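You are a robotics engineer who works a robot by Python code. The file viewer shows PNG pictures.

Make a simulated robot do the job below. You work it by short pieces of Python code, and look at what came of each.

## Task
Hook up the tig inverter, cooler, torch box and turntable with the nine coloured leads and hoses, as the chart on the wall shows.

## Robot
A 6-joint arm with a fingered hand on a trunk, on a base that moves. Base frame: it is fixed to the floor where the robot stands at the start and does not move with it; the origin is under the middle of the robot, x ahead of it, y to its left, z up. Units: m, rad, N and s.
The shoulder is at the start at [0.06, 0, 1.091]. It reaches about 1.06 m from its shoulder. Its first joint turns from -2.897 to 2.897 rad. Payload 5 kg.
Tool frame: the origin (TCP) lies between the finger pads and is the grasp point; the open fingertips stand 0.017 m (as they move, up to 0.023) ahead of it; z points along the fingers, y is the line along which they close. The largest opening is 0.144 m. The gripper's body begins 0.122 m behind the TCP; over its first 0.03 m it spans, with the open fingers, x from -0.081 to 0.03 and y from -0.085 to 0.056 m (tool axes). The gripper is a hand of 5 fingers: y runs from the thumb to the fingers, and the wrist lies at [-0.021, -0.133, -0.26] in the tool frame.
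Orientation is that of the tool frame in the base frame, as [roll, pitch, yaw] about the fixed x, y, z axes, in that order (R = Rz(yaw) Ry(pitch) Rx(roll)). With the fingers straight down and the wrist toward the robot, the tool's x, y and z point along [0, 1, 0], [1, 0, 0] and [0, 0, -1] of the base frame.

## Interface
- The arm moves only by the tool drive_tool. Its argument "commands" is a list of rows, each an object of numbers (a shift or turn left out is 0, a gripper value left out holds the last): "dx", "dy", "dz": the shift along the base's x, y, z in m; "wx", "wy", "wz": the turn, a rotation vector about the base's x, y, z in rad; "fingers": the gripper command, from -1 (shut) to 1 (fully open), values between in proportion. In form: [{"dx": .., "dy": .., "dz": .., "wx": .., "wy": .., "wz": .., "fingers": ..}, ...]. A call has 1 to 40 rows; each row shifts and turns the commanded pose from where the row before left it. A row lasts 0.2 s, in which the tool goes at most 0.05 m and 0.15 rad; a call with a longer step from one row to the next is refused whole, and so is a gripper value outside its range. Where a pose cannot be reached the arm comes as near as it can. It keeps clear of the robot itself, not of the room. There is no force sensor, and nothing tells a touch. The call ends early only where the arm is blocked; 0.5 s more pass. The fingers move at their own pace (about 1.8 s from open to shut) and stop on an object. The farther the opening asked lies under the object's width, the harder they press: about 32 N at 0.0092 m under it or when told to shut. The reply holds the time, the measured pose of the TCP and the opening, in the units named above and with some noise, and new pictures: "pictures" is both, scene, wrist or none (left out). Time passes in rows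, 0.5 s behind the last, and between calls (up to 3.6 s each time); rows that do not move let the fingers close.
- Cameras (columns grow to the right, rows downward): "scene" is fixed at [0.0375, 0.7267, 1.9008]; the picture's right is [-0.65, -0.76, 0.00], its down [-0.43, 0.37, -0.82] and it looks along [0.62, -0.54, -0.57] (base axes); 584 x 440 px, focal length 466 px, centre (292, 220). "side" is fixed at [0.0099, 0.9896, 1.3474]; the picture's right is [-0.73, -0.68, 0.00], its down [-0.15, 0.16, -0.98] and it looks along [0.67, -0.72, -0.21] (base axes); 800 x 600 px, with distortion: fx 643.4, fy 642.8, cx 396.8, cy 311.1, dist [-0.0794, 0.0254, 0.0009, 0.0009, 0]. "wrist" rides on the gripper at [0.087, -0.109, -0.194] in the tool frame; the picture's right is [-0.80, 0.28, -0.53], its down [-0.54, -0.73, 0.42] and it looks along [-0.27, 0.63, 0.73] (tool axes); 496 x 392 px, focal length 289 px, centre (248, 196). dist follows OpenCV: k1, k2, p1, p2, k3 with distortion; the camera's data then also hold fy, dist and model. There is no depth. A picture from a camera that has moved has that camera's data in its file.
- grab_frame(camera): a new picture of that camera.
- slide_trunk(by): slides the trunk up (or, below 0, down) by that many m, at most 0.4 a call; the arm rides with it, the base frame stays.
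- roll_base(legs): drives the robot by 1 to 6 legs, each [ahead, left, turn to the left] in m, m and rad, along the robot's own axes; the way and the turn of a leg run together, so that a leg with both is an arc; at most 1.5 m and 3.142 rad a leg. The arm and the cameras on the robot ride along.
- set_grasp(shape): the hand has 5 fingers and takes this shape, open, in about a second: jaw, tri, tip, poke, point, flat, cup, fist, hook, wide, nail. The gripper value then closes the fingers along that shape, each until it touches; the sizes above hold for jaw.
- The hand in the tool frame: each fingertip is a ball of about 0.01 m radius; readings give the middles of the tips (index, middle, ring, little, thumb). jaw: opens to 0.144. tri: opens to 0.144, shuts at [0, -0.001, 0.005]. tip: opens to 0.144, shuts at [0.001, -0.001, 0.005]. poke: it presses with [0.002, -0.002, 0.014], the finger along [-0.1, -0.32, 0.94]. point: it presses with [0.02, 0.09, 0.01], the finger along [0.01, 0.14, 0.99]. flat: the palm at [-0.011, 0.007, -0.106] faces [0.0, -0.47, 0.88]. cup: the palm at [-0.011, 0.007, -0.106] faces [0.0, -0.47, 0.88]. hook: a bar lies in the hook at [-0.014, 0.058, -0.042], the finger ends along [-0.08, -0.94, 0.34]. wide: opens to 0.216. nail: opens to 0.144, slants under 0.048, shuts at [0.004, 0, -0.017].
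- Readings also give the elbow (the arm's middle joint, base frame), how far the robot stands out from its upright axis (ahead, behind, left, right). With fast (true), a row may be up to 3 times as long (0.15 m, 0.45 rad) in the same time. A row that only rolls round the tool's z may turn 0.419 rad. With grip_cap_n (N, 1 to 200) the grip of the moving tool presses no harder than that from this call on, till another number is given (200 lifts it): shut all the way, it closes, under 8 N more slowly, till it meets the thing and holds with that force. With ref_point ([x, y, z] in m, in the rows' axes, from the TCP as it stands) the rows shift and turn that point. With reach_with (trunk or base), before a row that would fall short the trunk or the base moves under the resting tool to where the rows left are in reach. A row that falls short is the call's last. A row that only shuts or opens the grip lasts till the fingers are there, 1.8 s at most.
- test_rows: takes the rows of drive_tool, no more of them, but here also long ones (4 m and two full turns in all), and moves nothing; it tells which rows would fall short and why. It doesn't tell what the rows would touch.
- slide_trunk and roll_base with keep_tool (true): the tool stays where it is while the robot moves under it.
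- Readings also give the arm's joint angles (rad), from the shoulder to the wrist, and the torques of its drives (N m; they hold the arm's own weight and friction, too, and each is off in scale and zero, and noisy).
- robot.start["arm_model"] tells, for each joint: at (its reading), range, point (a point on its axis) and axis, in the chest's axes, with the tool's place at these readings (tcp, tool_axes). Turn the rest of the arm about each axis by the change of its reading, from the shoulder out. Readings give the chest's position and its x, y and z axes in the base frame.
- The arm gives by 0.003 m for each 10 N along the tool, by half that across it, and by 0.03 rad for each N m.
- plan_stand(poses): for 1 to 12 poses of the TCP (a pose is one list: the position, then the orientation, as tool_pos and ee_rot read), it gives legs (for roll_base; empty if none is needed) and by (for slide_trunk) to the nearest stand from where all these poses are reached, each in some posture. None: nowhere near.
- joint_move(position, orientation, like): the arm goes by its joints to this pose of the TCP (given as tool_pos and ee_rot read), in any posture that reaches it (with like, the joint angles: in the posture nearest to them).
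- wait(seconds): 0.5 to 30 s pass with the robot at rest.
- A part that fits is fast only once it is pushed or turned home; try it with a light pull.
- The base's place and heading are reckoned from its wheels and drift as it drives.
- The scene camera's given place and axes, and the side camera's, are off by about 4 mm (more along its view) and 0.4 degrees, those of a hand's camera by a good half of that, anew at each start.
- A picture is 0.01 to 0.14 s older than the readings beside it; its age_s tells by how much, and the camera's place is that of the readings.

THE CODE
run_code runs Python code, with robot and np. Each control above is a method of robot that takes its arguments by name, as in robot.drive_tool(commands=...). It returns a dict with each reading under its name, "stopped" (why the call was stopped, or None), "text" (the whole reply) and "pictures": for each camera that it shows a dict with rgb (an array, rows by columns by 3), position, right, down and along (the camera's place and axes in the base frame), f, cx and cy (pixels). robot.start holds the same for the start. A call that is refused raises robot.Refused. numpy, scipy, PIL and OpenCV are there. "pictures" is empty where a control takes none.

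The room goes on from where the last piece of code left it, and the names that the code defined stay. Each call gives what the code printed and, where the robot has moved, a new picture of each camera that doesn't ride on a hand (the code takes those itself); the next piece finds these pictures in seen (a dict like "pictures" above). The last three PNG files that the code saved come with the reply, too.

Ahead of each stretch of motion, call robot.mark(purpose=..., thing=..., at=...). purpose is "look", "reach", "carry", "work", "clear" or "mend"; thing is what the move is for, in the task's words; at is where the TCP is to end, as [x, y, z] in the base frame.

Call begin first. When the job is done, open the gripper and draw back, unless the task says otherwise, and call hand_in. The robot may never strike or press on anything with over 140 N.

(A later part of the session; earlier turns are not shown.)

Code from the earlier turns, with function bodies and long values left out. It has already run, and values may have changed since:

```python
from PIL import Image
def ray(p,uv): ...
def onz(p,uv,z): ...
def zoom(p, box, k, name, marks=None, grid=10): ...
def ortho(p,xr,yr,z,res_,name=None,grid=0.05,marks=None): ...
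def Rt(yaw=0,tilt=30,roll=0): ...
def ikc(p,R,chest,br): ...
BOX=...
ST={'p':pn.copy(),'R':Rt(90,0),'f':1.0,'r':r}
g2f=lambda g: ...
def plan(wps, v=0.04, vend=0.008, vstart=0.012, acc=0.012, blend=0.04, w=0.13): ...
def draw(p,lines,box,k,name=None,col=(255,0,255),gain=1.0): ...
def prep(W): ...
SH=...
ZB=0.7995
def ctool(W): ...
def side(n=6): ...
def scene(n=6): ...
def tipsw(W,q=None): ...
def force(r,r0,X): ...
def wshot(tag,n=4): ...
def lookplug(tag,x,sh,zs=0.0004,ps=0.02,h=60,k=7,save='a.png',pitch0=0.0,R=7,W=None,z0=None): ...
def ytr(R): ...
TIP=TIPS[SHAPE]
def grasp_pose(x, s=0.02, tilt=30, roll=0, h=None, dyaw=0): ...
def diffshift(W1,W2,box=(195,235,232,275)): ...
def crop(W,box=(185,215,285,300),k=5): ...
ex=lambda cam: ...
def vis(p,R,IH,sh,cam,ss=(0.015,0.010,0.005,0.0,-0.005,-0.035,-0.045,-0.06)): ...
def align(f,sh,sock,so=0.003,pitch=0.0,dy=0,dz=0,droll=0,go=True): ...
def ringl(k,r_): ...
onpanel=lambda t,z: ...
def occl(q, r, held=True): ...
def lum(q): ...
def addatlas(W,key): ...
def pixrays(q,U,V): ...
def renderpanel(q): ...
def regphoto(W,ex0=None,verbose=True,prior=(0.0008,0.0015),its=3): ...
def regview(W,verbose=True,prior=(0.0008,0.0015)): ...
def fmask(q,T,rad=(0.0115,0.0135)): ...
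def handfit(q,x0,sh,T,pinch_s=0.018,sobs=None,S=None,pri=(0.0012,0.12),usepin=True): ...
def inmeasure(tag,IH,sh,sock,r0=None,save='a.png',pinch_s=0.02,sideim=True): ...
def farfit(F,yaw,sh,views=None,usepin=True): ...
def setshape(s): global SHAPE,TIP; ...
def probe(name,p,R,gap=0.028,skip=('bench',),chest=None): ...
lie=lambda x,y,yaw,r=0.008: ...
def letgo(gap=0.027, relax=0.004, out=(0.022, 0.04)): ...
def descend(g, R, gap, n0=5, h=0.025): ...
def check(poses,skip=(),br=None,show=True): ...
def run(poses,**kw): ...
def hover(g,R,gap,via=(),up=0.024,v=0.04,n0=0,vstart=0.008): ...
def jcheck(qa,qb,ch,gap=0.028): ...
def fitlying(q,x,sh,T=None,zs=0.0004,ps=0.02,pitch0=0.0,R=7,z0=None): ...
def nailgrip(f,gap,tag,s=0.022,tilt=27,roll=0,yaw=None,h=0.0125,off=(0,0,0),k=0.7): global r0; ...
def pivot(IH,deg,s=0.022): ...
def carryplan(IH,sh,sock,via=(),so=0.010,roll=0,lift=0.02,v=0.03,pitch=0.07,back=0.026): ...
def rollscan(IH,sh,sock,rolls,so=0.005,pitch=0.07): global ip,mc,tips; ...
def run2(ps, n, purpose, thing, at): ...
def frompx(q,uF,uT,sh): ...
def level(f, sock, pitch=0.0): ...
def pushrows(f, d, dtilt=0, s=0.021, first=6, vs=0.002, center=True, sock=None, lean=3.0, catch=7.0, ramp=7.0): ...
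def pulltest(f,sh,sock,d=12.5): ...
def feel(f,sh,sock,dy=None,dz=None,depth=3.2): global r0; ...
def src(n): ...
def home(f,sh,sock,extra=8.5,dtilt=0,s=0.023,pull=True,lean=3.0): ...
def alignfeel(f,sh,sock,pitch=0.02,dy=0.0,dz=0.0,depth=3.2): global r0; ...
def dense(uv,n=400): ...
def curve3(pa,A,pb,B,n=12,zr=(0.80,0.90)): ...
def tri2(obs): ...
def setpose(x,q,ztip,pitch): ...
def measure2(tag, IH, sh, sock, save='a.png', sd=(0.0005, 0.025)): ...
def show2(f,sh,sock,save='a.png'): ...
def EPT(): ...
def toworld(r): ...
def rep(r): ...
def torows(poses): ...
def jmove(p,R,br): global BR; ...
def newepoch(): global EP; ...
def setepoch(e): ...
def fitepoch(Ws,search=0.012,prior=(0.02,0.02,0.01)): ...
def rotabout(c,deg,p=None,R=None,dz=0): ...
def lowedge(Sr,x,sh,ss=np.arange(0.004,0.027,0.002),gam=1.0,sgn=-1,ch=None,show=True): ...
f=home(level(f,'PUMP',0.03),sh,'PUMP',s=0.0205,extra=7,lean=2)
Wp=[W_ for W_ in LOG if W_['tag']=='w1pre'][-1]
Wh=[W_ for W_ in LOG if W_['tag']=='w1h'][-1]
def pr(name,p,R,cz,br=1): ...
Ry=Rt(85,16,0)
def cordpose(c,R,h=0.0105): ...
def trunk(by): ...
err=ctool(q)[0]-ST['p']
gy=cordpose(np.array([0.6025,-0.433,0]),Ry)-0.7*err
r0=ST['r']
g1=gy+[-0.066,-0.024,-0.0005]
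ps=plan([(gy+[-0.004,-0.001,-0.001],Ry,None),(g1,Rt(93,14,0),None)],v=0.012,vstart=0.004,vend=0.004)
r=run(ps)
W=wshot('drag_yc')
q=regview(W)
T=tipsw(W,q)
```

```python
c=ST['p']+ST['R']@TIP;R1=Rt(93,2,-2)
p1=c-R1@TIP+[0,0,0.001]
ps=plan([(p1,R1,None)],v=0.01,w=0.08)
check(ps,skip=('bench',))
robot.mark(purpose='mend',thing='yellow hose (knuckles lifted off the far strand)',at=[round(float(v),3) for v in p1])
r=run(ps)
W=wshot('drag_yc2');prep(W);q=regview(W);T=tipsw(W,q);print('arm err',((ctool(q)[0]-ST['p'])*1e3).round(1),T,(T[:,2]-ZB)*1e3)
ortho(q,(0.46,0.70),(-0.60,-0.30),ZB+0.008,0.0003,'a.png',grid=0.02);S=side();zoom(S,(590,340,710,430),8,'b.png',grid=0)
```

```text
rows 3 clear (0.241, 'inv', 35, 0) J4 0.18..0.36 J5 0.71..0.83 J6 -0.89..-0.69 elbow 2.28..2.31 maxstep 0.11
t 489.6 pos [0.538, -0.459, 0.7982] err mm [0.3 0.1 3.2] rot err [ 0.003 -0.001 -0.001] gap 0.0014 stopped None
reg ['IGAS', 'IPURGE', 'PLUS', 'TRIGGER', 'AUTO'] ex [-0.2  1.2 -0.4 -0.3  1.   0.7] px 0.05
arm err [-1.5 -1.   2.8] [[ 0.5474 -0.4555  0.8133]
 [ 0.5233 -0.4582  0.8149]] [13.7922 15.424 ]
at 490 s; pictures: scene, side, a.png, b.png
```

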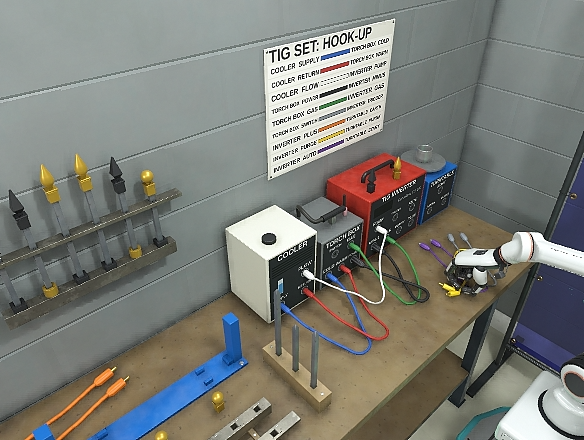

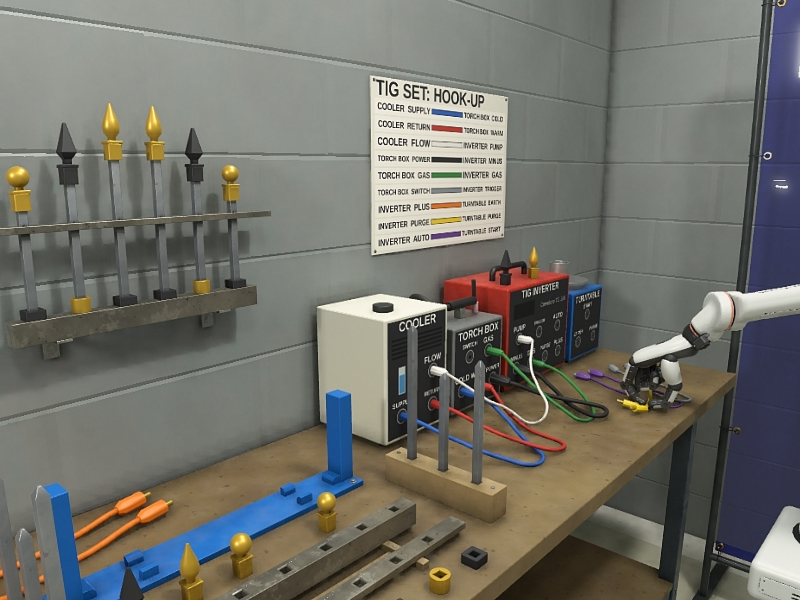

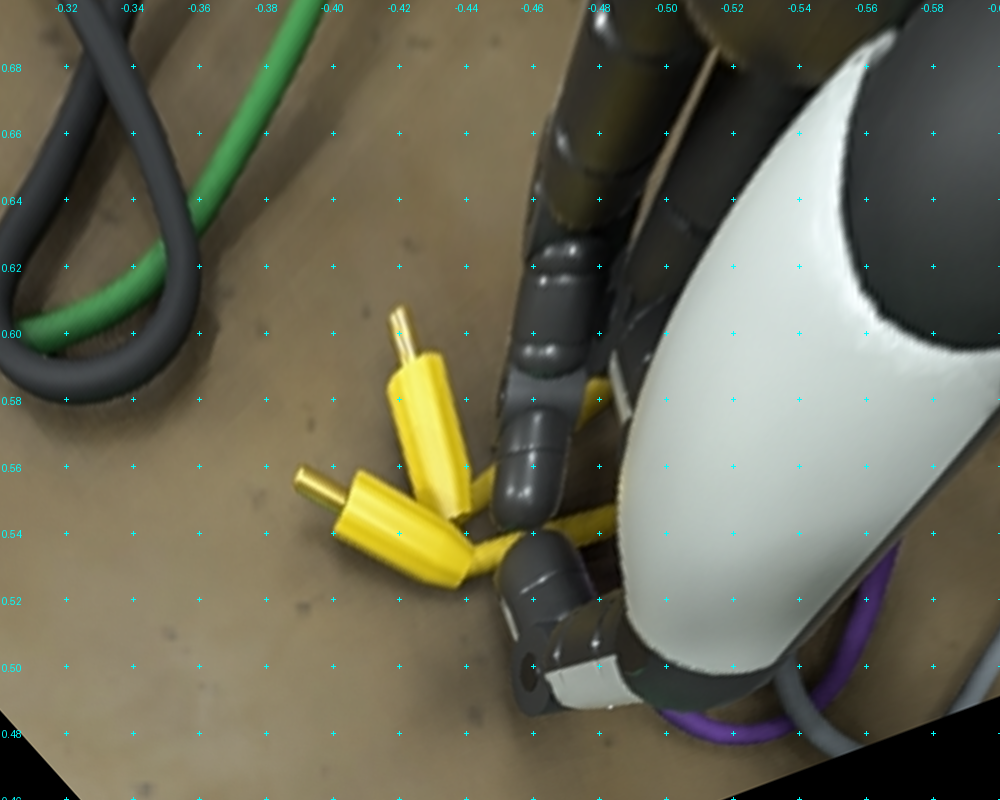

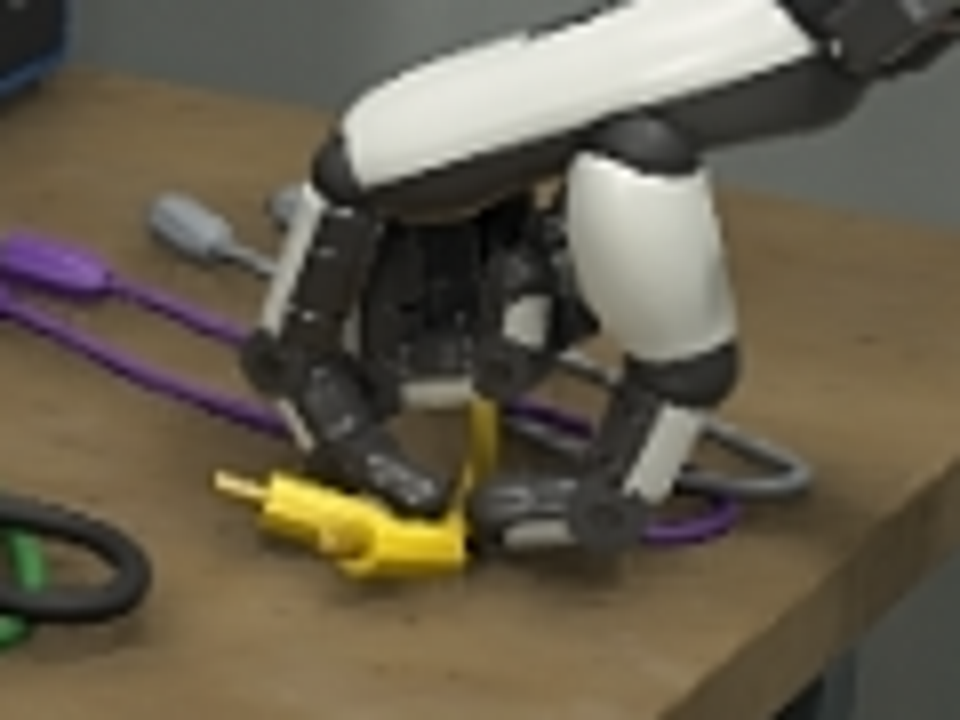

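```python
p0=ST['p'].copy();R0_=ST['R'].copy();d=R0_[:,1]*[1,1,0];d/=np.linalg.norm(d)
ps=[(p0+d*s*1e-3+[0,0,dz*1e-3],R0_,g2f(gp*1e-3)) for s,dz,gp in((0.5,0,9),(3,-0.5,17),(7,-1,25),(11,-1.5,32),(15,-1.5,39),(19,-1.5,46),(21,-1.5,46))]
check(ps,skip=('bench',));r0=ST['r']
r=run(ps)
W=wshot('spread_y');prep(W);q=regview(W);T=tipsw(W,q);print('arm err',((ctool(q)[0]-ST['p'])*1e3).round(1),T,(T[:,2]-ZB)*1e3,force(r,r0,ST['p'])[0])
ortho(q,(0.46,0.70),(-0.60,-0.30),ZB+0.008,0.0003,'a.png',grid=0.02);S=side();zoom(S,(590,340,710,430),8,'b.png',grid=0)
```

```text
rows 7 clear (0.215, 'inv', 3, 6) J4 0.18..0.18 J5 0.68..0.71 J6 -0.69..-0.66 elbow 2.26..2.31 maxstep 0.01
t 492.8 pos [0.5568, -0.4602, 0.7947] err mm [-1.8 -2.2  1.2] rot err [ 0.001 -0.001  0.002] gap 0.0432 stopped None
reg ['IGAS', 'IPURGE', 'PLUS', 'TRIGGER', 'AUTO'] ex [-0.   0.  -0.5  0.7  1.  -0.7] px 0.09
arm err [-2.2 -1.4  0.9] [[ 0.5885 -0.4563  0.8115]
 [ 0.5211 -0.4602  0.8112]] [12.0148 11.6664] [ 0.8 -0.4 -2.9]
at 493 s; pictures: scene, side, a.png, b.png
```

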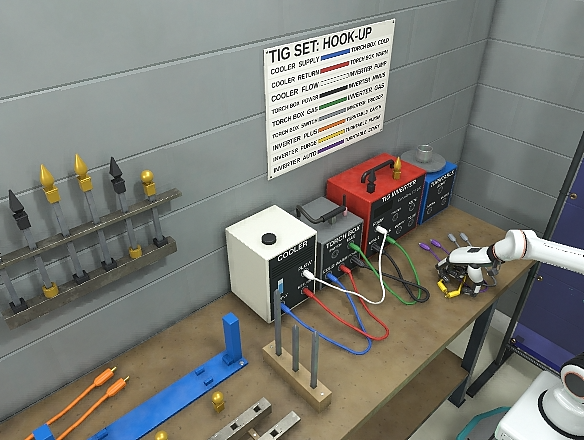

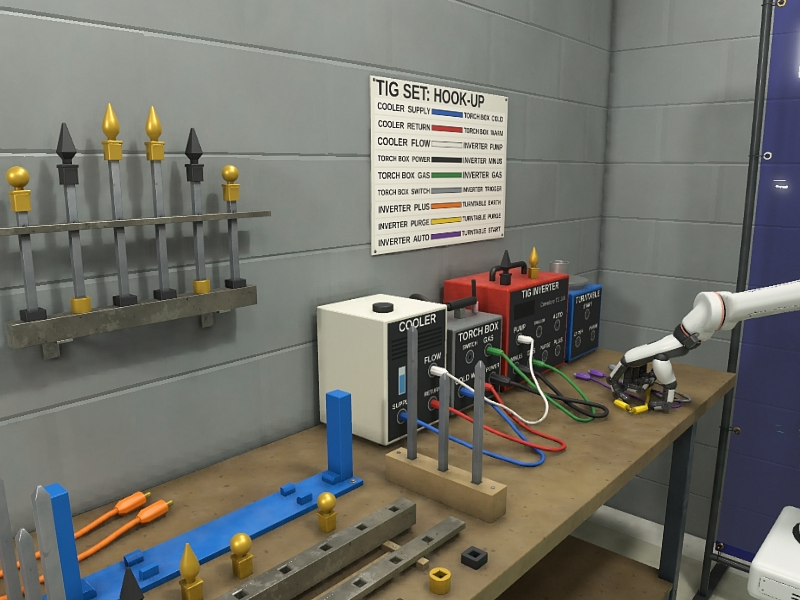

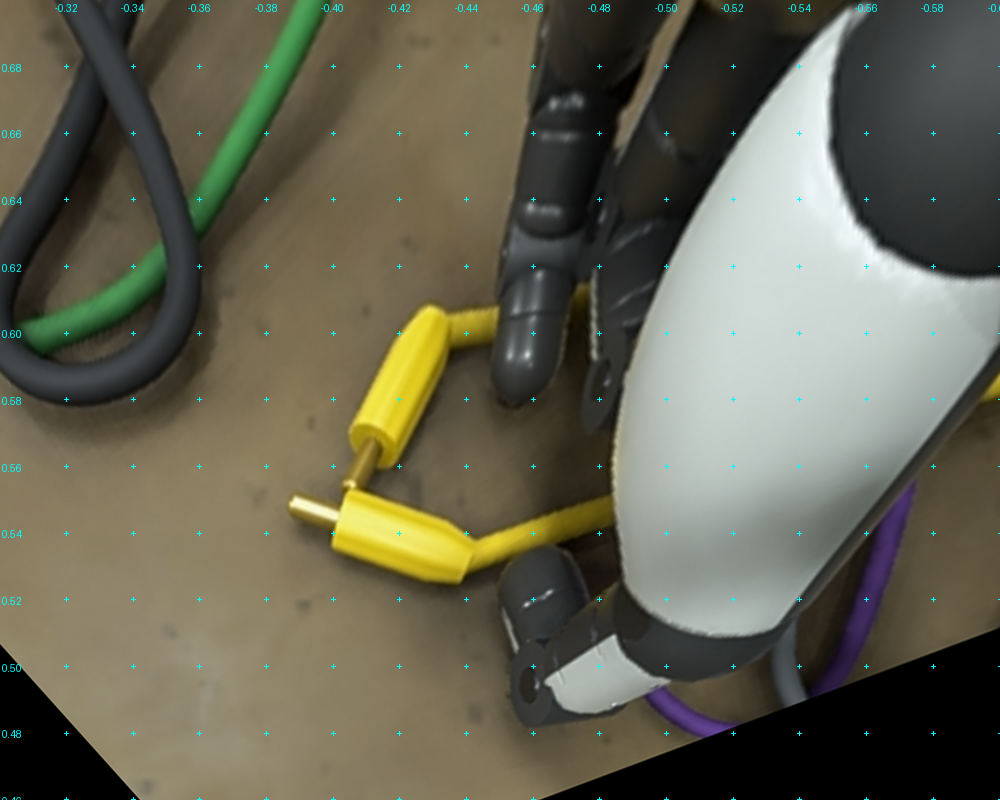

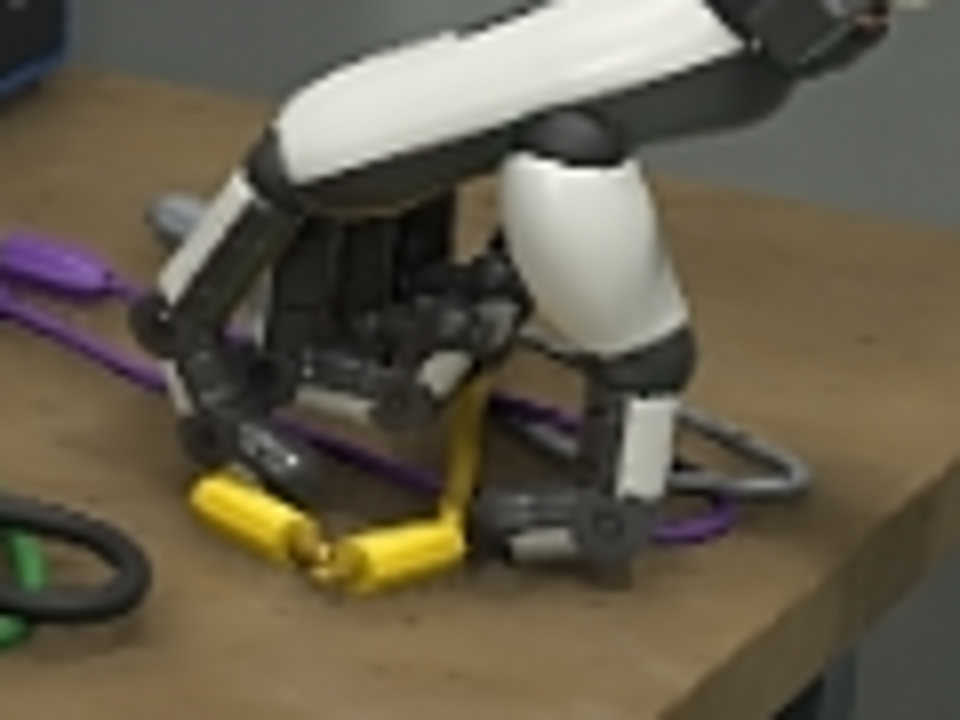

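```python
sh=SH['hose']
fy2=fitlying(q,np.r_[0.544,-0.403,ZB+0.008,np.radians(73),0],sh,T);print(fy2['x'],np.degrees(fy2['x'][3]),fy2['rms'])
it=np.array(ST['r']['fingertips'][0]);ci=ST['p']+ST['R']@it;R1=Rt(93,2,12)
pa=ci+[0.002,0,0.0005]-R1@it;pb=pa+[0.043,0.003,0.0005]
g,R=grasp_pose(fy2['x'],s=0.022,tilt=21,h=0.0105)
ps=plan([(pa,R1,None,0.008),(pb,R1,None,0.014),(pb+[-0.004,0.002,0.026],Rt(90,6,10),0.04,0.016),(g+[0.004,-0.004,0.034],R,0.027,0.02),(g+[0,-0.002,0.024],R,0.027,0.008)],v=0.014,vstart=0.006,vend=0.005,blend=0.008)
check(ps,skip=('bench',));print(len(ps),g,ytr(R))
r=run2(ps,7,'reach','yellow hose, near plug',g)
f=lookplug('hov_y2',fy2['x'],sh,h=75,k=6)
ortho(f['q'],(0.46,0.70),(-0.60,-0.30),ZB+0.008,0.0003,'b.png',grid=0.02)
```

```text
[ 0.5444 -0.4023  0.8075  1.2107 -0.045 ] 69.37038011668547 [0.14]
rows 14 clear (0.1609, 'inv', 53, 6) J4 -0.12..0.16 J5 0.69..1.03 J6 -0.61..-0.10 elbow 1.92..2.36 maxstep 0.12
14 [ 0.5366 -0.4202  0.7958] [69.4 21.   0. ]
t 494.7 pos [0.5976, -0.4545, 0.8046] err mm [-0.7  0.6 -0.4] rot err [-0.004 -0.002 -0.001] gap 0.0446 stopped None
Traceback (most recent call last):
  File "code260", line 8, in <module>
    r=run2(ps,7,'reach','yellow hose, near plug',g)
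  File "code132", line 8, in run2
    r=run(ps[:n]);robot.mark(purpose=purpose,thing=thing,at=[round(float(v),3) for v in at]);return run(ps[n:])
                                                                                                    ~~~^^^^^^^^
  File "code107", line 13, in run
    if not t.startswith('every row'): raise RuntimeError(t)
                                      ^^^^^^^^^^^^^^^^^^^^^
RuntimeError: would fall short: row 5, 6, 7 (row 5: the arm would meet the robot's body; short by 0.004 m and 0.035 rad; the last pose is in reach with the trunk moved by 0.1 m; with reach_with the robot looks for a place from which the rows are in reach)
fingertips at the last pose, as now bent (base frame): [[0.566, -0.434, 0.837], [0.518, -0.45, 0.879], [0.506, -0.473, 0.882], [0.498, -0.489, 0.884], [0.503, -0.411, 0.838]]
at 495 s; pictures: scene, side
```

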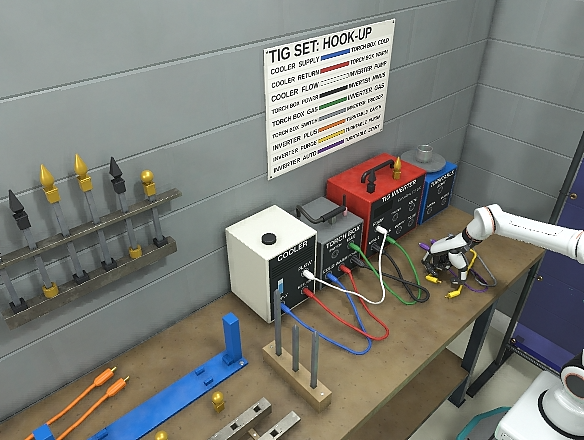

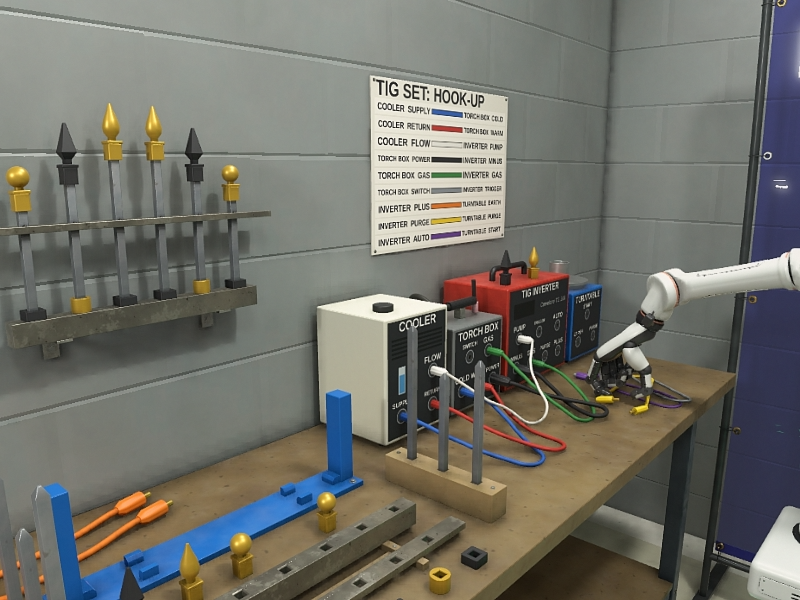

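```python
W=wshot('spread_y2');prep(W);q=regview(W);T=tipsw(W,q)
ortho(q,(0.46,0.70),(-0.60,-0.30),ZB+0.008,0.0003,'a.png',grid=0.02);S=side();C=scene();zoom(S,(590,340,710,430),8,'b.png',grid=0)
print(T,r['joint angles'],ST['r']['joint angles'])
```

```text
reg ['IGAS', 'IPURGE', 'PLUS'] ex [-1.  -0.2 -0.6  1.2  1.2 -1.5] px 0.04
[[ 0.6318 -0.4503  0.8135]
 [ 0.5662 -0.4537  0.8293]] [0.232, -0.34, 0.0, 2.262, 0.19, 0.693, -0.684] [0.154, -0.073, 0.0, 1.925, -0.127, 1.014, -0.522]
at 495 s; pictures: a.png, b.png
```

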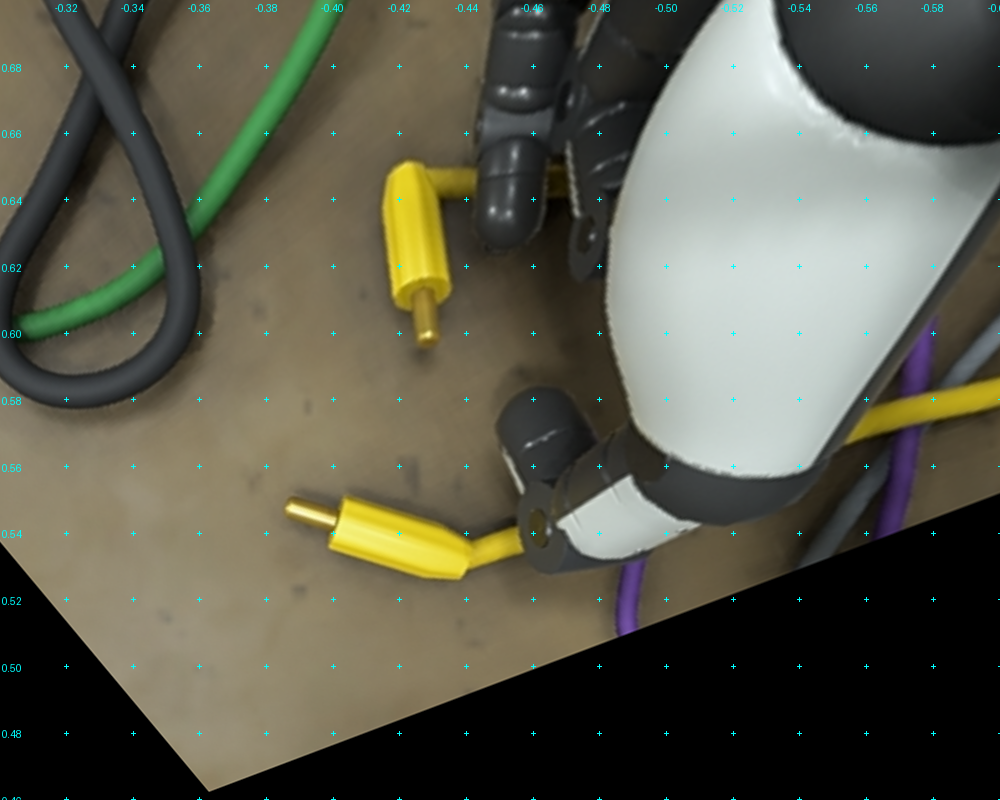

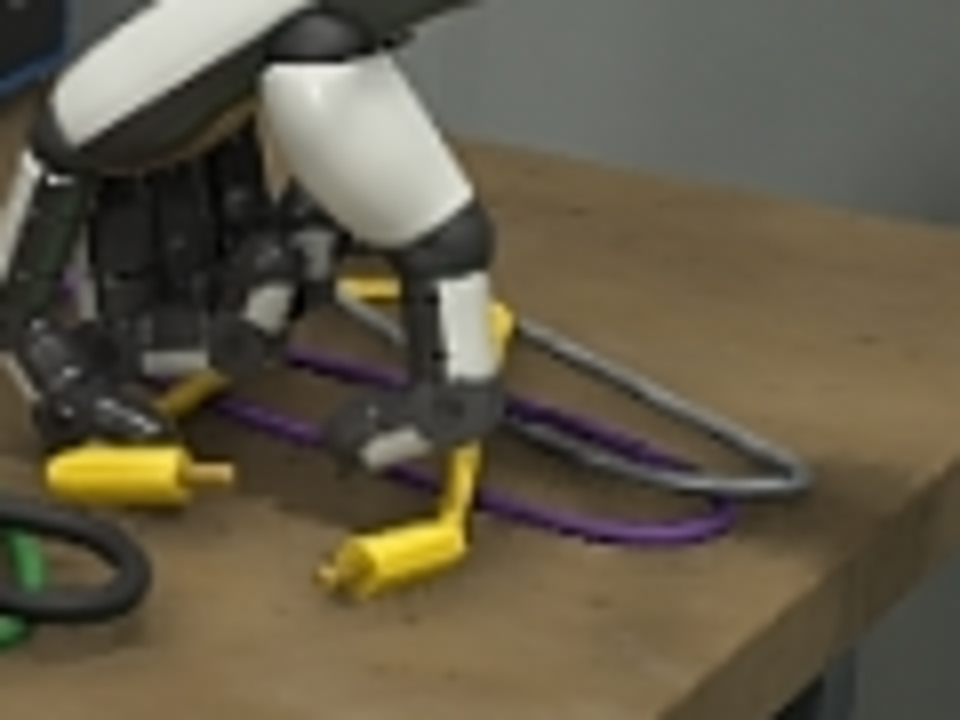

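```python
ch=np.array(ST['r']['chest position'])
for p_,R_,f_ in ps[7:]:print(ikc(p_,R_,ch,1).round(2))
fy2=fitlying(q,np.r_[0.5435,-0.401,ZB+0.008,np.radians(72),0],sh,T);print(fy2['x'],np.degrees(fy2['x'][3]),fy2['rms'])
for t in(18,21,24):
  for ro in (0,3):
    g,R=grasp_pose(fy2['x'],s=0.022,tilt=t,roll=ro,h=0.0105)
    for z in(0.84,0.87,0.90):
        c2=ch.copy();c2[2]=z;print(t,ro,z,ikc(g,R,c2,1)[[1,3,4,5,6]].round(2),ikc(g+[0,0,0.026],R,c2,1)[[1,3,4,5,6]].round(2))
```

```text
[ 0.17 -0.09  0.    1.92 -0.09  1.03 -0.52]
[ 0.18 -0.13  0.    1.95 -0.05  1.02 -0.49]
[ 0.2  -0.24  0.    2.07  0.03  0.92 -0.38]
[ 0.21 -0.35  0.    2.19  0.1   0.82 -0.27]
[ 0.2  -0.46  0.    2.3   0.14  0.74 -0.15]
[ 0.2  -0.49  0.    2.34  0.15  0.7  -0.11]
[ 0.2  -0.5   0.    2.36  0.16  0.69 -0.1 ]
[ 0.5435 -0.401   0.8074  1.2662  0.0204] 72.54646496314801 [0.15]
18 0 0.84 [-0.43  2.44  0.25  0.54 -0.18] [-0.46  2.4   0.18  0.62 -0.15]
18 0 0.87 [-0.38  2.49  0.35  0.44 -0.25] [-0.42  2.45  0.26  0.52 -0.19]
18 0 0.9 [-0.33  2.53  0.52  0.34 -0.37] [-0.38  2.5   0.37  0.43 -0.26]
18 3 0.84 [-0.39  2.41  0.21  0.6  -0.17] [-0.42  2.36  0.15  0.68 -0.15]
18 3 0.87 [-0.35  2.45  0.3   0.5  -0.22] [-0.39  2.41  0.22  0.59 -0.18]
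18 3 0.9 [-0.3   2.5   0.43  0.41 -0.31] [-0.35  2.46  0.31  0.49 -0.23]
21 0 0.84 [-0.42  2.46  0.4   0.54 -0.33] [-0.45  2.41  0.31  0.62 -0.27]
21 0 0.87 [-0.38  2.5   0.53  0.46 -0.43] [-0.42  2.46  0.41  0.53 -0.34]
21 0 0.9 [-0.32  2.54  0.73  0.37 -0.59] [-0.37  2.51  0.55  0.44 -0.44]
21 3 0.84 [-0.39  2.42  0.34  0.61 -0.29] [-0.42  2.37  0.26  0.68 -0.25]
21 3 0.87 [-0.35  2.47  0.45  0.52 -0.37] [-0.39  2.43  0.35  0.59 -0.3 ]
21 3 0.9 [-0.3   2.51  0.6   0.43 -0.49] [-0.34  2.47  0.47  0.5  -0.38]
24 0 0.84 [-0.42  2.47  0.54  0.57 -0.47] [-0.45  2.42  0.44  0.64 -0.39]
24 0 0.87 [-0.37  2.51  0.69  0.49 -0.59] [-0.41  2.48  0.56  0.55 -0.48]
24 0 0.9 [-0.31  2.55  0.89  0.42 -0.77] [-0.37  2.52  0.71  0.48 -0.61]
24 3 0.84 [-0.39  2.43  0.47  0.62 -0.41] [-0.42  2.39  0.38  0.69 -0.36]
24 3 0.87 [-0.34  2.48  0.59  0.54 -0.51] [-0.38  2.44  0.48  0.61 -0.43]
24 3 0.9 [-0.29  2.52  0.76  0.46 -0.65] [-0.34  2.48  0.61  0.53 -0.53]
at 495 s; pictures: none, as the robot has not moved
```

```python
r=trunk(0.075)
g,R=grasp_pose(fy2['x'],s=0.022,tilt=21,roll=1,h=0.0105)
ps=plan([(g+[0.006,-0.006,0.038],R,0.027,0.02),(g+[0,-0.002,0.024],R,0.027,0.008)],v=0.025,vstart=0.01,vend=0.005,blend=0.01)
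check(ps);r=run(ps)
f=lookplug('hov_y2',fy2['x'],sh,h=75,k=6)
ortho(f['q'],(0.46,0.70),(-0.60,-0.30),ZB+0.008,0.0003,'b.png',grid=0.02)
```

```text
t 496.1 pos [0.5967, -0.4532, 0.879] err mm [-1.6  1.9 -1. ] rot err [-0.003 -0.003  0.001] gap 0.0445 stopped None
chest [0.048, -0.4275, 0.881] [0.152, -0.073, 0.0, 1.927, -0.127, 1.014, -0.522]
rows 8 clear (0.0251, 'bench', 8, 7) J4 -0.06..0.45 J5 0.52..0.95 J6 -0.49..-0.36 elbow 1.99..2.47 maxstep 0.11
t 498.2 pos [0.5342, -0.4187, 0.8191] err mm [-2.3  2.4 -0.3] rot err [ 0.002 -0.004 -0.004] gap 0.0282 stopped None
reg ['MINUS', 'IGAS', 'IPURGE', 'PLUS', 'EARTH'] ex [-0.3  0.9 -0.6  0.9  1.1 -0.4] px 0.07
plug [ 0.5433 -0.4011  0.8074  1.2621 -0.0327] yaw 72.3 moved [-0.2 -0.1  0. ] [0.11] arm err [-2.3  2.6  0.3]
at 498 s; pictures: scene, side, a.png, b.png
```

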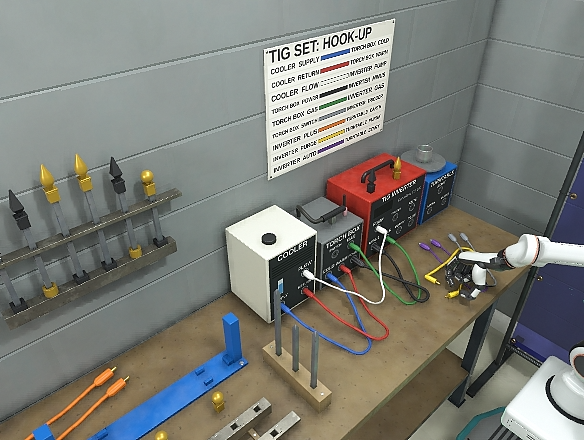

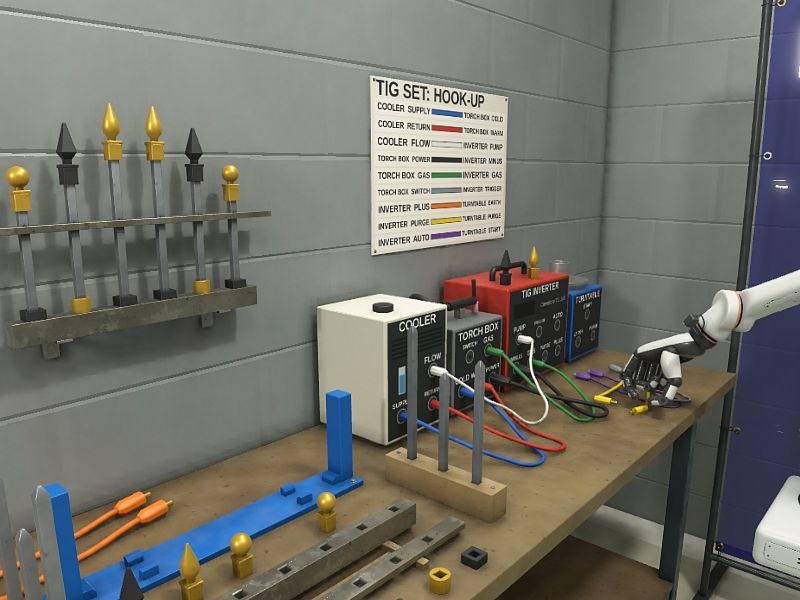

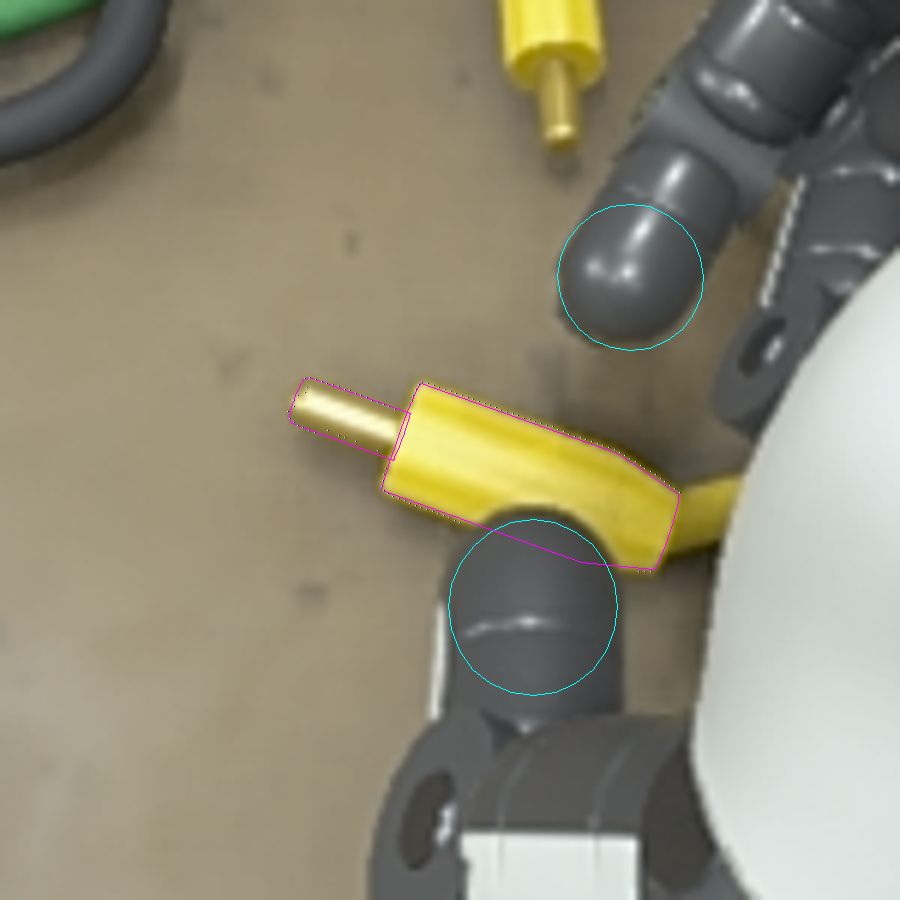

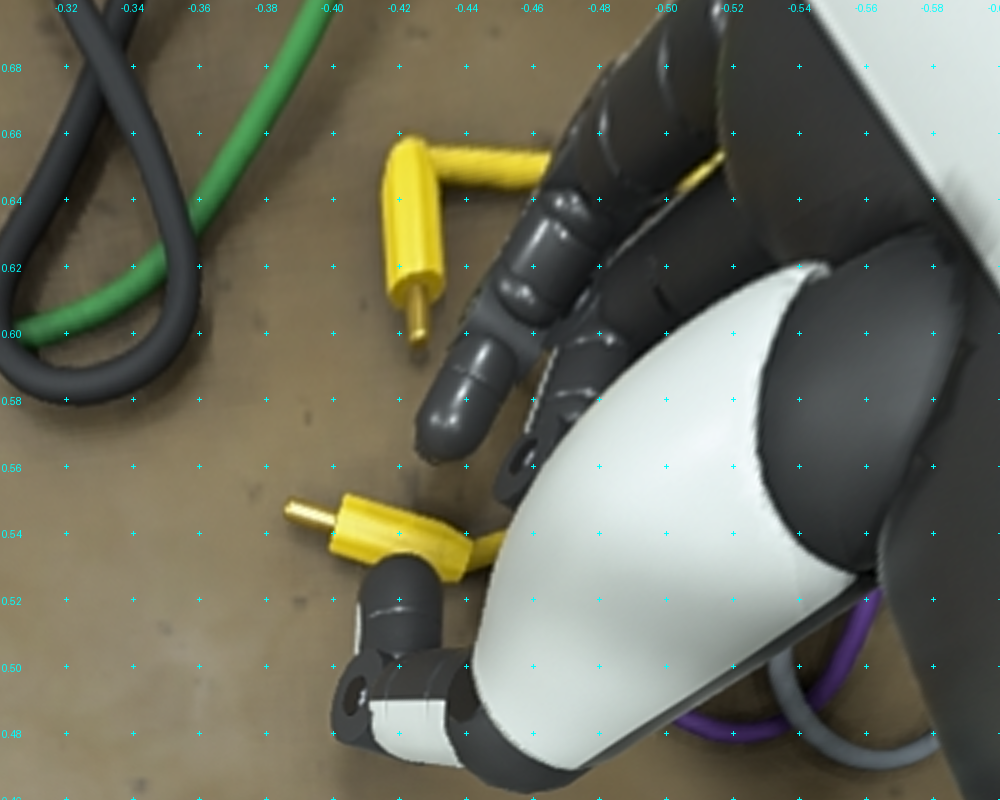

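```python
f=nailgrip(f,0.027,'grip_y2',s=0.0225,tilt=22,roll=0,yaw=72.3,h=0.010)
IHg=f['IH']
```

```text
rows 4 clear (0.2449, 'inv', 3, 2) J4 0.55..0.68 J5 0.43..0.48 J6 -0.56..-0.46 elbow 2.50..2.52 maxstep 0.07
t 500.1 pos [0.5364, -0.4187, 0.7948] err mm [-1.6  2.7  2.1] rot err [-0.001 -0.003  0.002] gap 0.0174 stopped None
tips [[0.0036, 0.0167, -0.0161], [0.0033, -0.0202, -0.0179]] force [ 1.7 -0.5  3.9]
reg ['IGAS', 'IPURGE', 'PLUS', 'EARTH'] ex [-1.1  1.  -0.1  0.4  0.5 -0.5] px 0.07
plug [ 0.5391 -0.4008  0.8073  1.3279 -0.0357] yaw 76.1 moved [-4.2  0.3 -0. ] [0.32] arm err [-2.2  2.3  1.6]
tips over bench mm [11.2 12.6]
IH [21.9 -2.4 -5.2] [ 0.9114 -0.0647  0.4063]
at 500 s; pictures: scene, side, a.png
```

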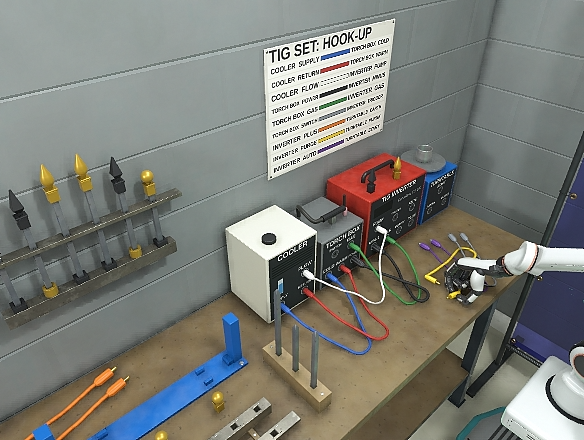

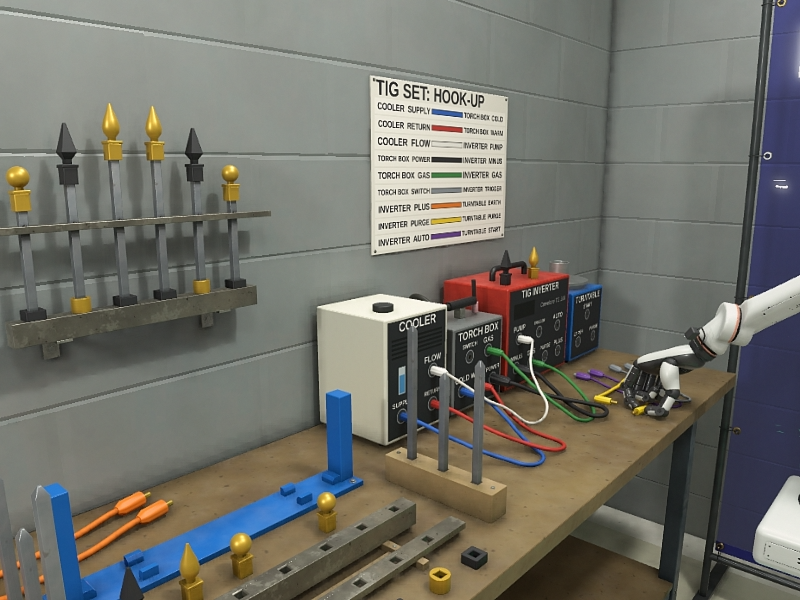

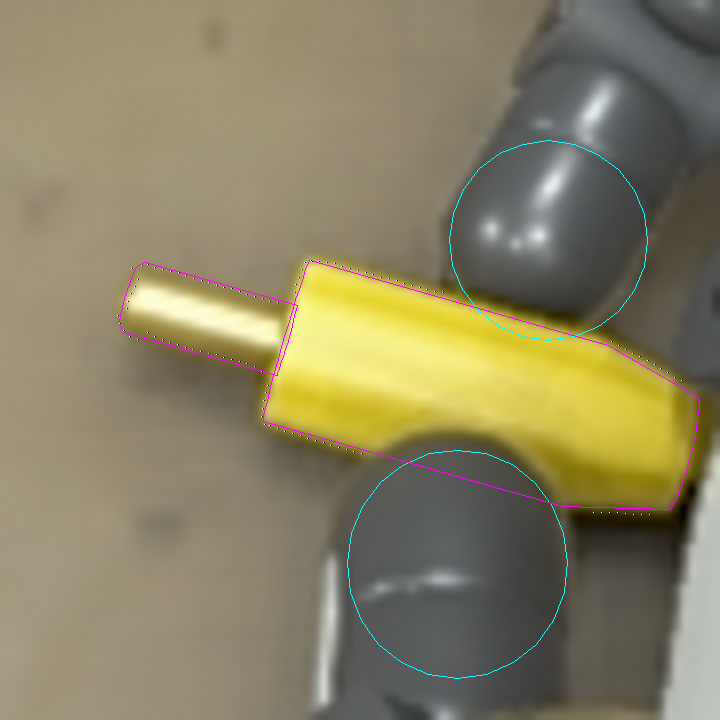

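```python
S=side();C=scene()
print('pole foot',onz(S,(706,583),0.03),onz(C,(484,378),0.03))
print(tri2([(S,(737,350)),(C,(540,262))]))
p0=ST['p'].copy()
psA=plan([(p0+[0.003,-0.002,0.022],None,None,0.01),(np.array([0.585,-0.50,0.93]),Rt(45,26,12)),(np.array([0.60,-0.72,1.01]),Rt(5,32,14)),(np.array([0.585,-0.90,1.03]),Rt(-15,38,14),None,0.03),(np.array([0.575,-0.98,1.04]),Rt(-20,42,14),None,0.02)],v=0.035,vstart=0.006,vend=0.01,acc=0.008,blend=0.06)
check(psA[2:]);print(len(psA),robot.test_rows(commands=torows(psA))['text'])
ch=np.array(ST['r']['chest position']);print([round(ikc(p_,R_,ch,1)[1],2) for p_,R_,_ in psA])
```

```text
pole foot [ 0.4956 -1.0374  0.03  ] [ 0.4843 -0.853   0.03  ]
(array([ 0.385 , -0.6124,  0.9387]), [2.18, 1.67])
rows 23 clear (0.0268, 'bench', 8, 0) J4 -0.40..0.51 J5 0.51..0.99 J6 -0.40..1.17 elbow 1.41..2.46 maxstep 0.18
25 every row is in reach
fingertips at the last pose, as now bent (base frame): [[0.56, -0.99, 1.05], [0.522, -0.961, 1.081], [0.501, -0.947, 1.076], [0.484, -0.938, 1.073], [0.571, -0.957, 1.06]]
[np.float64(-0.36), np.float64(-0.37), np.float64(-0.37), np.float64(-0.37), np.float64(-0.37), np.float64(-0.35), np.float64(-0.32), np.float64(-0.3), np.float64(-0.29), np.float64(-0.27), np.float64(-0.25), np.float64(-0.22), np.float64(-0.19), np.float64(-0.15), np.float64(-0.12), np.float64(-0.09), np.float64(-0.06), np.float64(-0.02), np.float64(0.02), np.float64(0.06), np.float64(0.09), np.float64(0.11), np.float64(0.14), np.float64(0.17), np.float64(0.19)]
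at 500 s; pictures: scene, side
```

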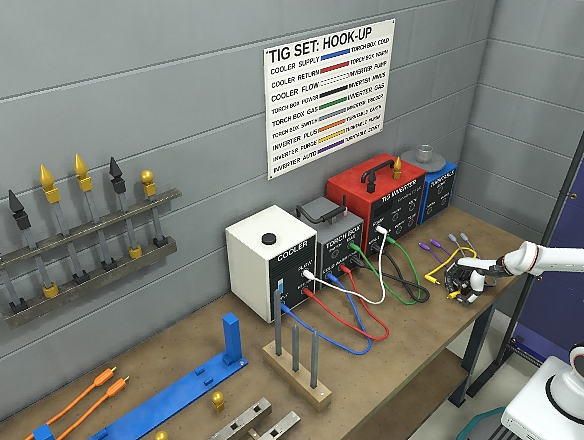

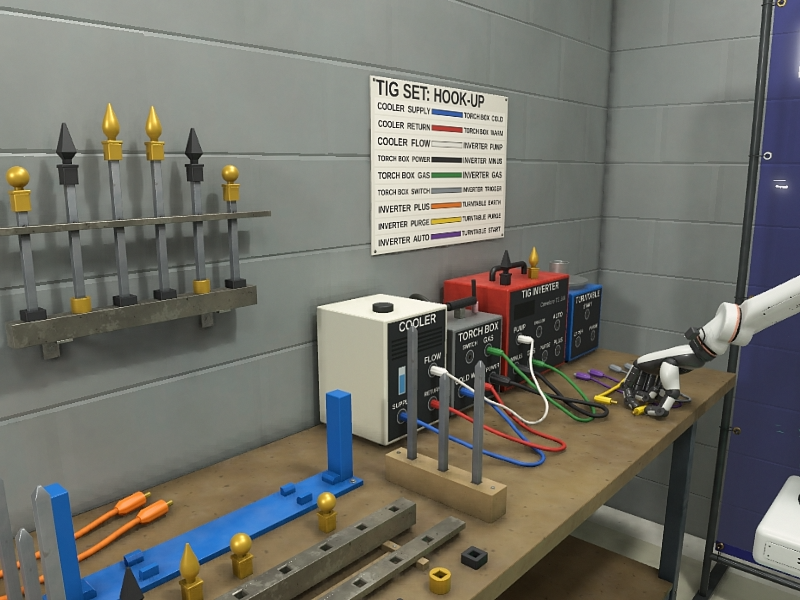

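```python
zoom(S,(660,330,800,600),3.6,'a.png',grid=10);zoom(C,(450,90,584,420),3,'b.png',grid=10)
def poleline(p,uvs):
    o=p['position'];ds=[ray(p,uv)[1][:2] for uv in uvs];return o[:2],[np.degrees(np.arctan2(d[1],d[0])).round(2) for d in ds]
print(poleline(S,[(766,20),(752,170),(722,460),(707,570)]),poleline(C,[(582,150),(545,245),(500,345)]))
```

```text
(array([0.0041, 0.9982]), [np.float64(-76.31), np.float64(-76.26), np.float64(-76.4), np.float64(-76.36)]) (array([0.0345, 0.7284]), [np.float64(-75.37), np.float64(-75.37), np.float64(-74.6)])
at 500 s; pictures: a.png, b.png
```

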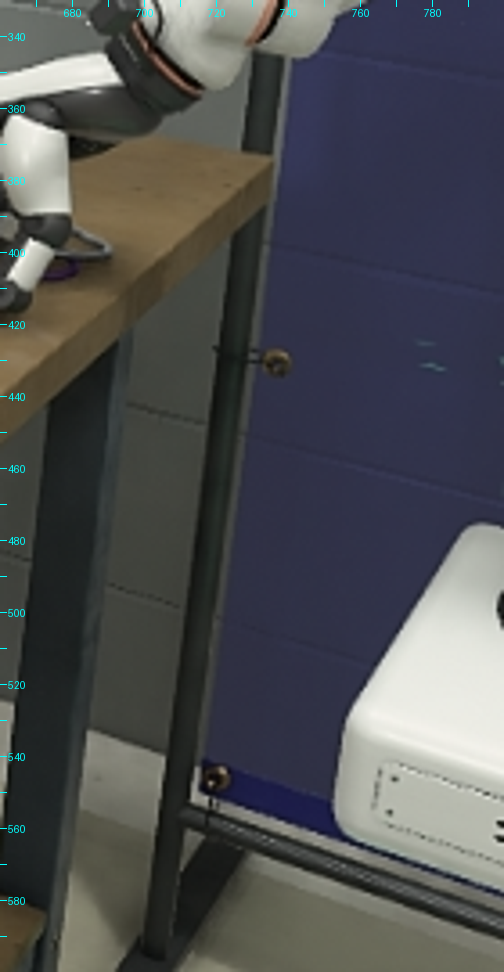

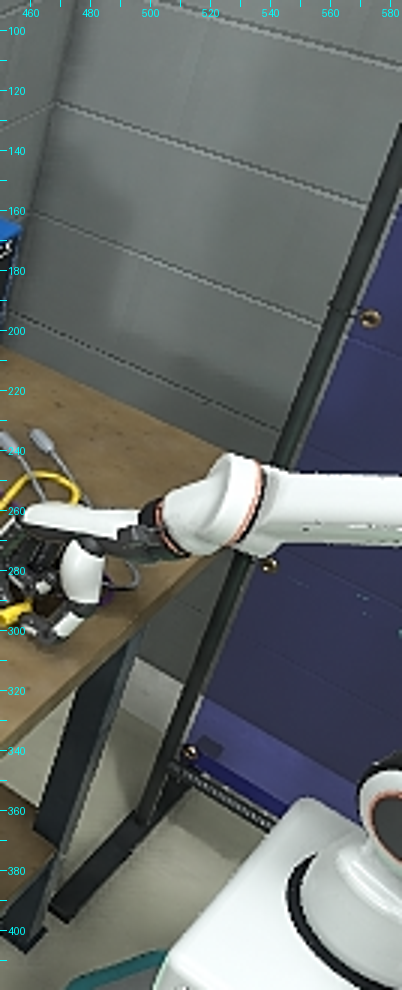

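```python
print(tri2([(S,(720,546)),(C,(513.5,340.5))]),tri2([(S,(737,430.5)),(C,(539.5,278.5))]),tri2([(S,(752,299)),(C,(573.5,196))]))
print(onz(S,(703,595),0.02),onz(C,(498,364),0.02))
```

```text
(array([ 0.4607, -0.9957,  0.203 ]), [0.47, 0.33]) (array([ 0.4527, -0.9806,  0.6009]), [0.51, 0.38]) (array([ 0.4532, -0.9838,  0.9998]), [0.32, 0.26])
[ 0.486 -0.981  0.02 ] [ 0.4847 -0.986   0.02  ]
at 500 s; pictures: none, as the robot has not moved
```

```python
BOX['screen']=([-1,-1.01,0],[0.512,-0.968,2.2])
psA=plan([(p0+[0.003,-0.002,0.022],None,None,0.01),(np.array([0.585,-0.50,0.93]),Rt(42,26,12)),(np.array([0.61,-0.70,1.0]),Rt(-5,30,12)),(np.array([0.625,-0.84,1.02]),Rt(-35,34,10),None,0.03),(np.array([0.635,-0.93,1.03]),Rt(-48,38,10),None,0.02)],v=0.035,vstart=0.006,vend=0.01,acc=0.008,blend=0.06)
check(psA[2:],skip=('bench',));check(psA[8:],skip=('bench',));print(len(psA),robot.test_rows(commands=torows(psA))['text'])
print(np.linalg.norm(psA[-1][0]-[0.65,-0.635,0.805]))
```

```text
rows 23 clear (0.0406, 'screen', 7, 22) J4 -1.11..0.51 J5 0.50..1.46 J6 -0.41..1.82 elbow 1.20..2.47 maxstep 0.20
rows 17 clear (0.0406, 'screen', 7, 16) J4 -1.11..-0.18 J5 0.88..1.46 J6 0.56..1.82 elbow 1.20..2.08 maxstep 0.14
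25 every row is in reach
fingertips at the last pose, as now bent (base frame): [[0.616, -0.932, 1.041], [0.598, -0.889, 1.075], [0.585, -0.867, 1.07], [0.575, -0.851, 1.069], [0.641, -0.908, 1.049]]
0.37131522995966654
at 500 s; pictures: scene, side
```

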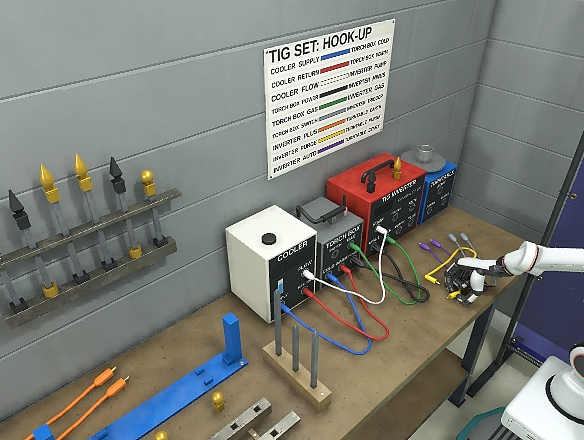

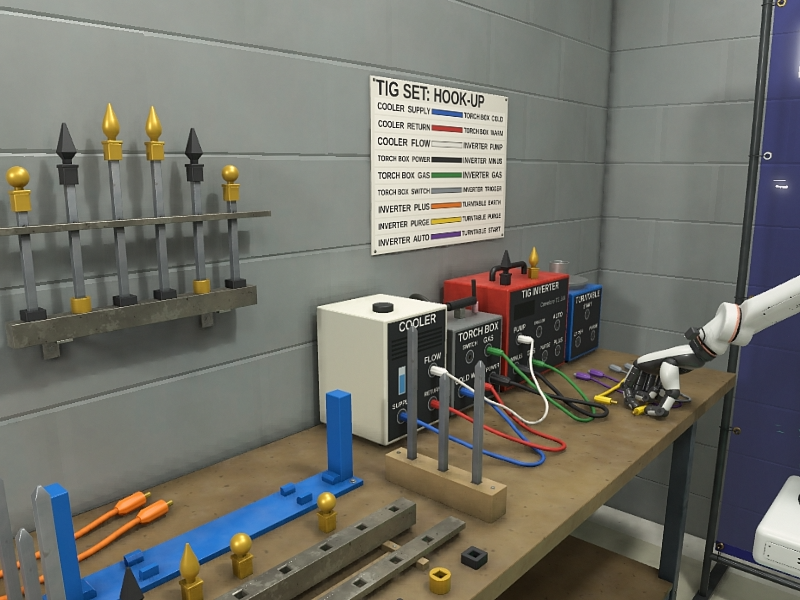

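```python
psA=plan([(p0+[0.003,-0.002,0.022],None,None,0.01),(np.array([0.585,-0.50,0.93]),Rt(42,26,12)),(np.array([0.61,-0.70,1.0]),Rt(-5,30,12)),(np.array([0.628,-0.84,1.025]),Rt(-35,34,10),None,0.03),(np.array([0.64,-0.92,1.045]),Rt(-48,38,10),None,0.02)],v=0.035,vstart=0.006,vend=0.01,acc=0.008,blend=0.06)
check(psA[2:],skip=('bench',))
robot.mark(purpose='carry',thing='yellow hose, drawn out from under the grey lead on the way to INVERTER PURGE',at=[0.64,-0.92,1.3])
r=run(psA,grip_cap_n=200)
def views(tag=None,bs=(560,250,760,450),bc=(390,160,560,330),k=4.5):
    global S,C
    S=side();C=scene();zoom(S,bs,900/(bs[2]-bs[0]),'a.png',grid=0);zoom(C,bc,900/(bc[2]-bc[0]),'b.png',grid=0)
    if tag:
        W=wshot(tag);Image.fromarray(W['rgb']).resize((992,784),Image.BICUBIC).save('c.png');return W
W=views('y_right')
```

```text
rows 22 clear (0.0509, 'screen', 7, 21) J4 -1.13..0.51 J5 0.50..1.51 J6 -0.40..1.79 elbow 1.16..2.46 maxstep 0.20
t 506.1 pos [0.6397, -0.9175, 1.0423] err mm [-0.3  2.5 -2.7] rot err [ 0.001 -0.    -0.003] gap 0.0077 stopped None
at 506 s; pictures: scene, side, a.png, b.png, c.png
```

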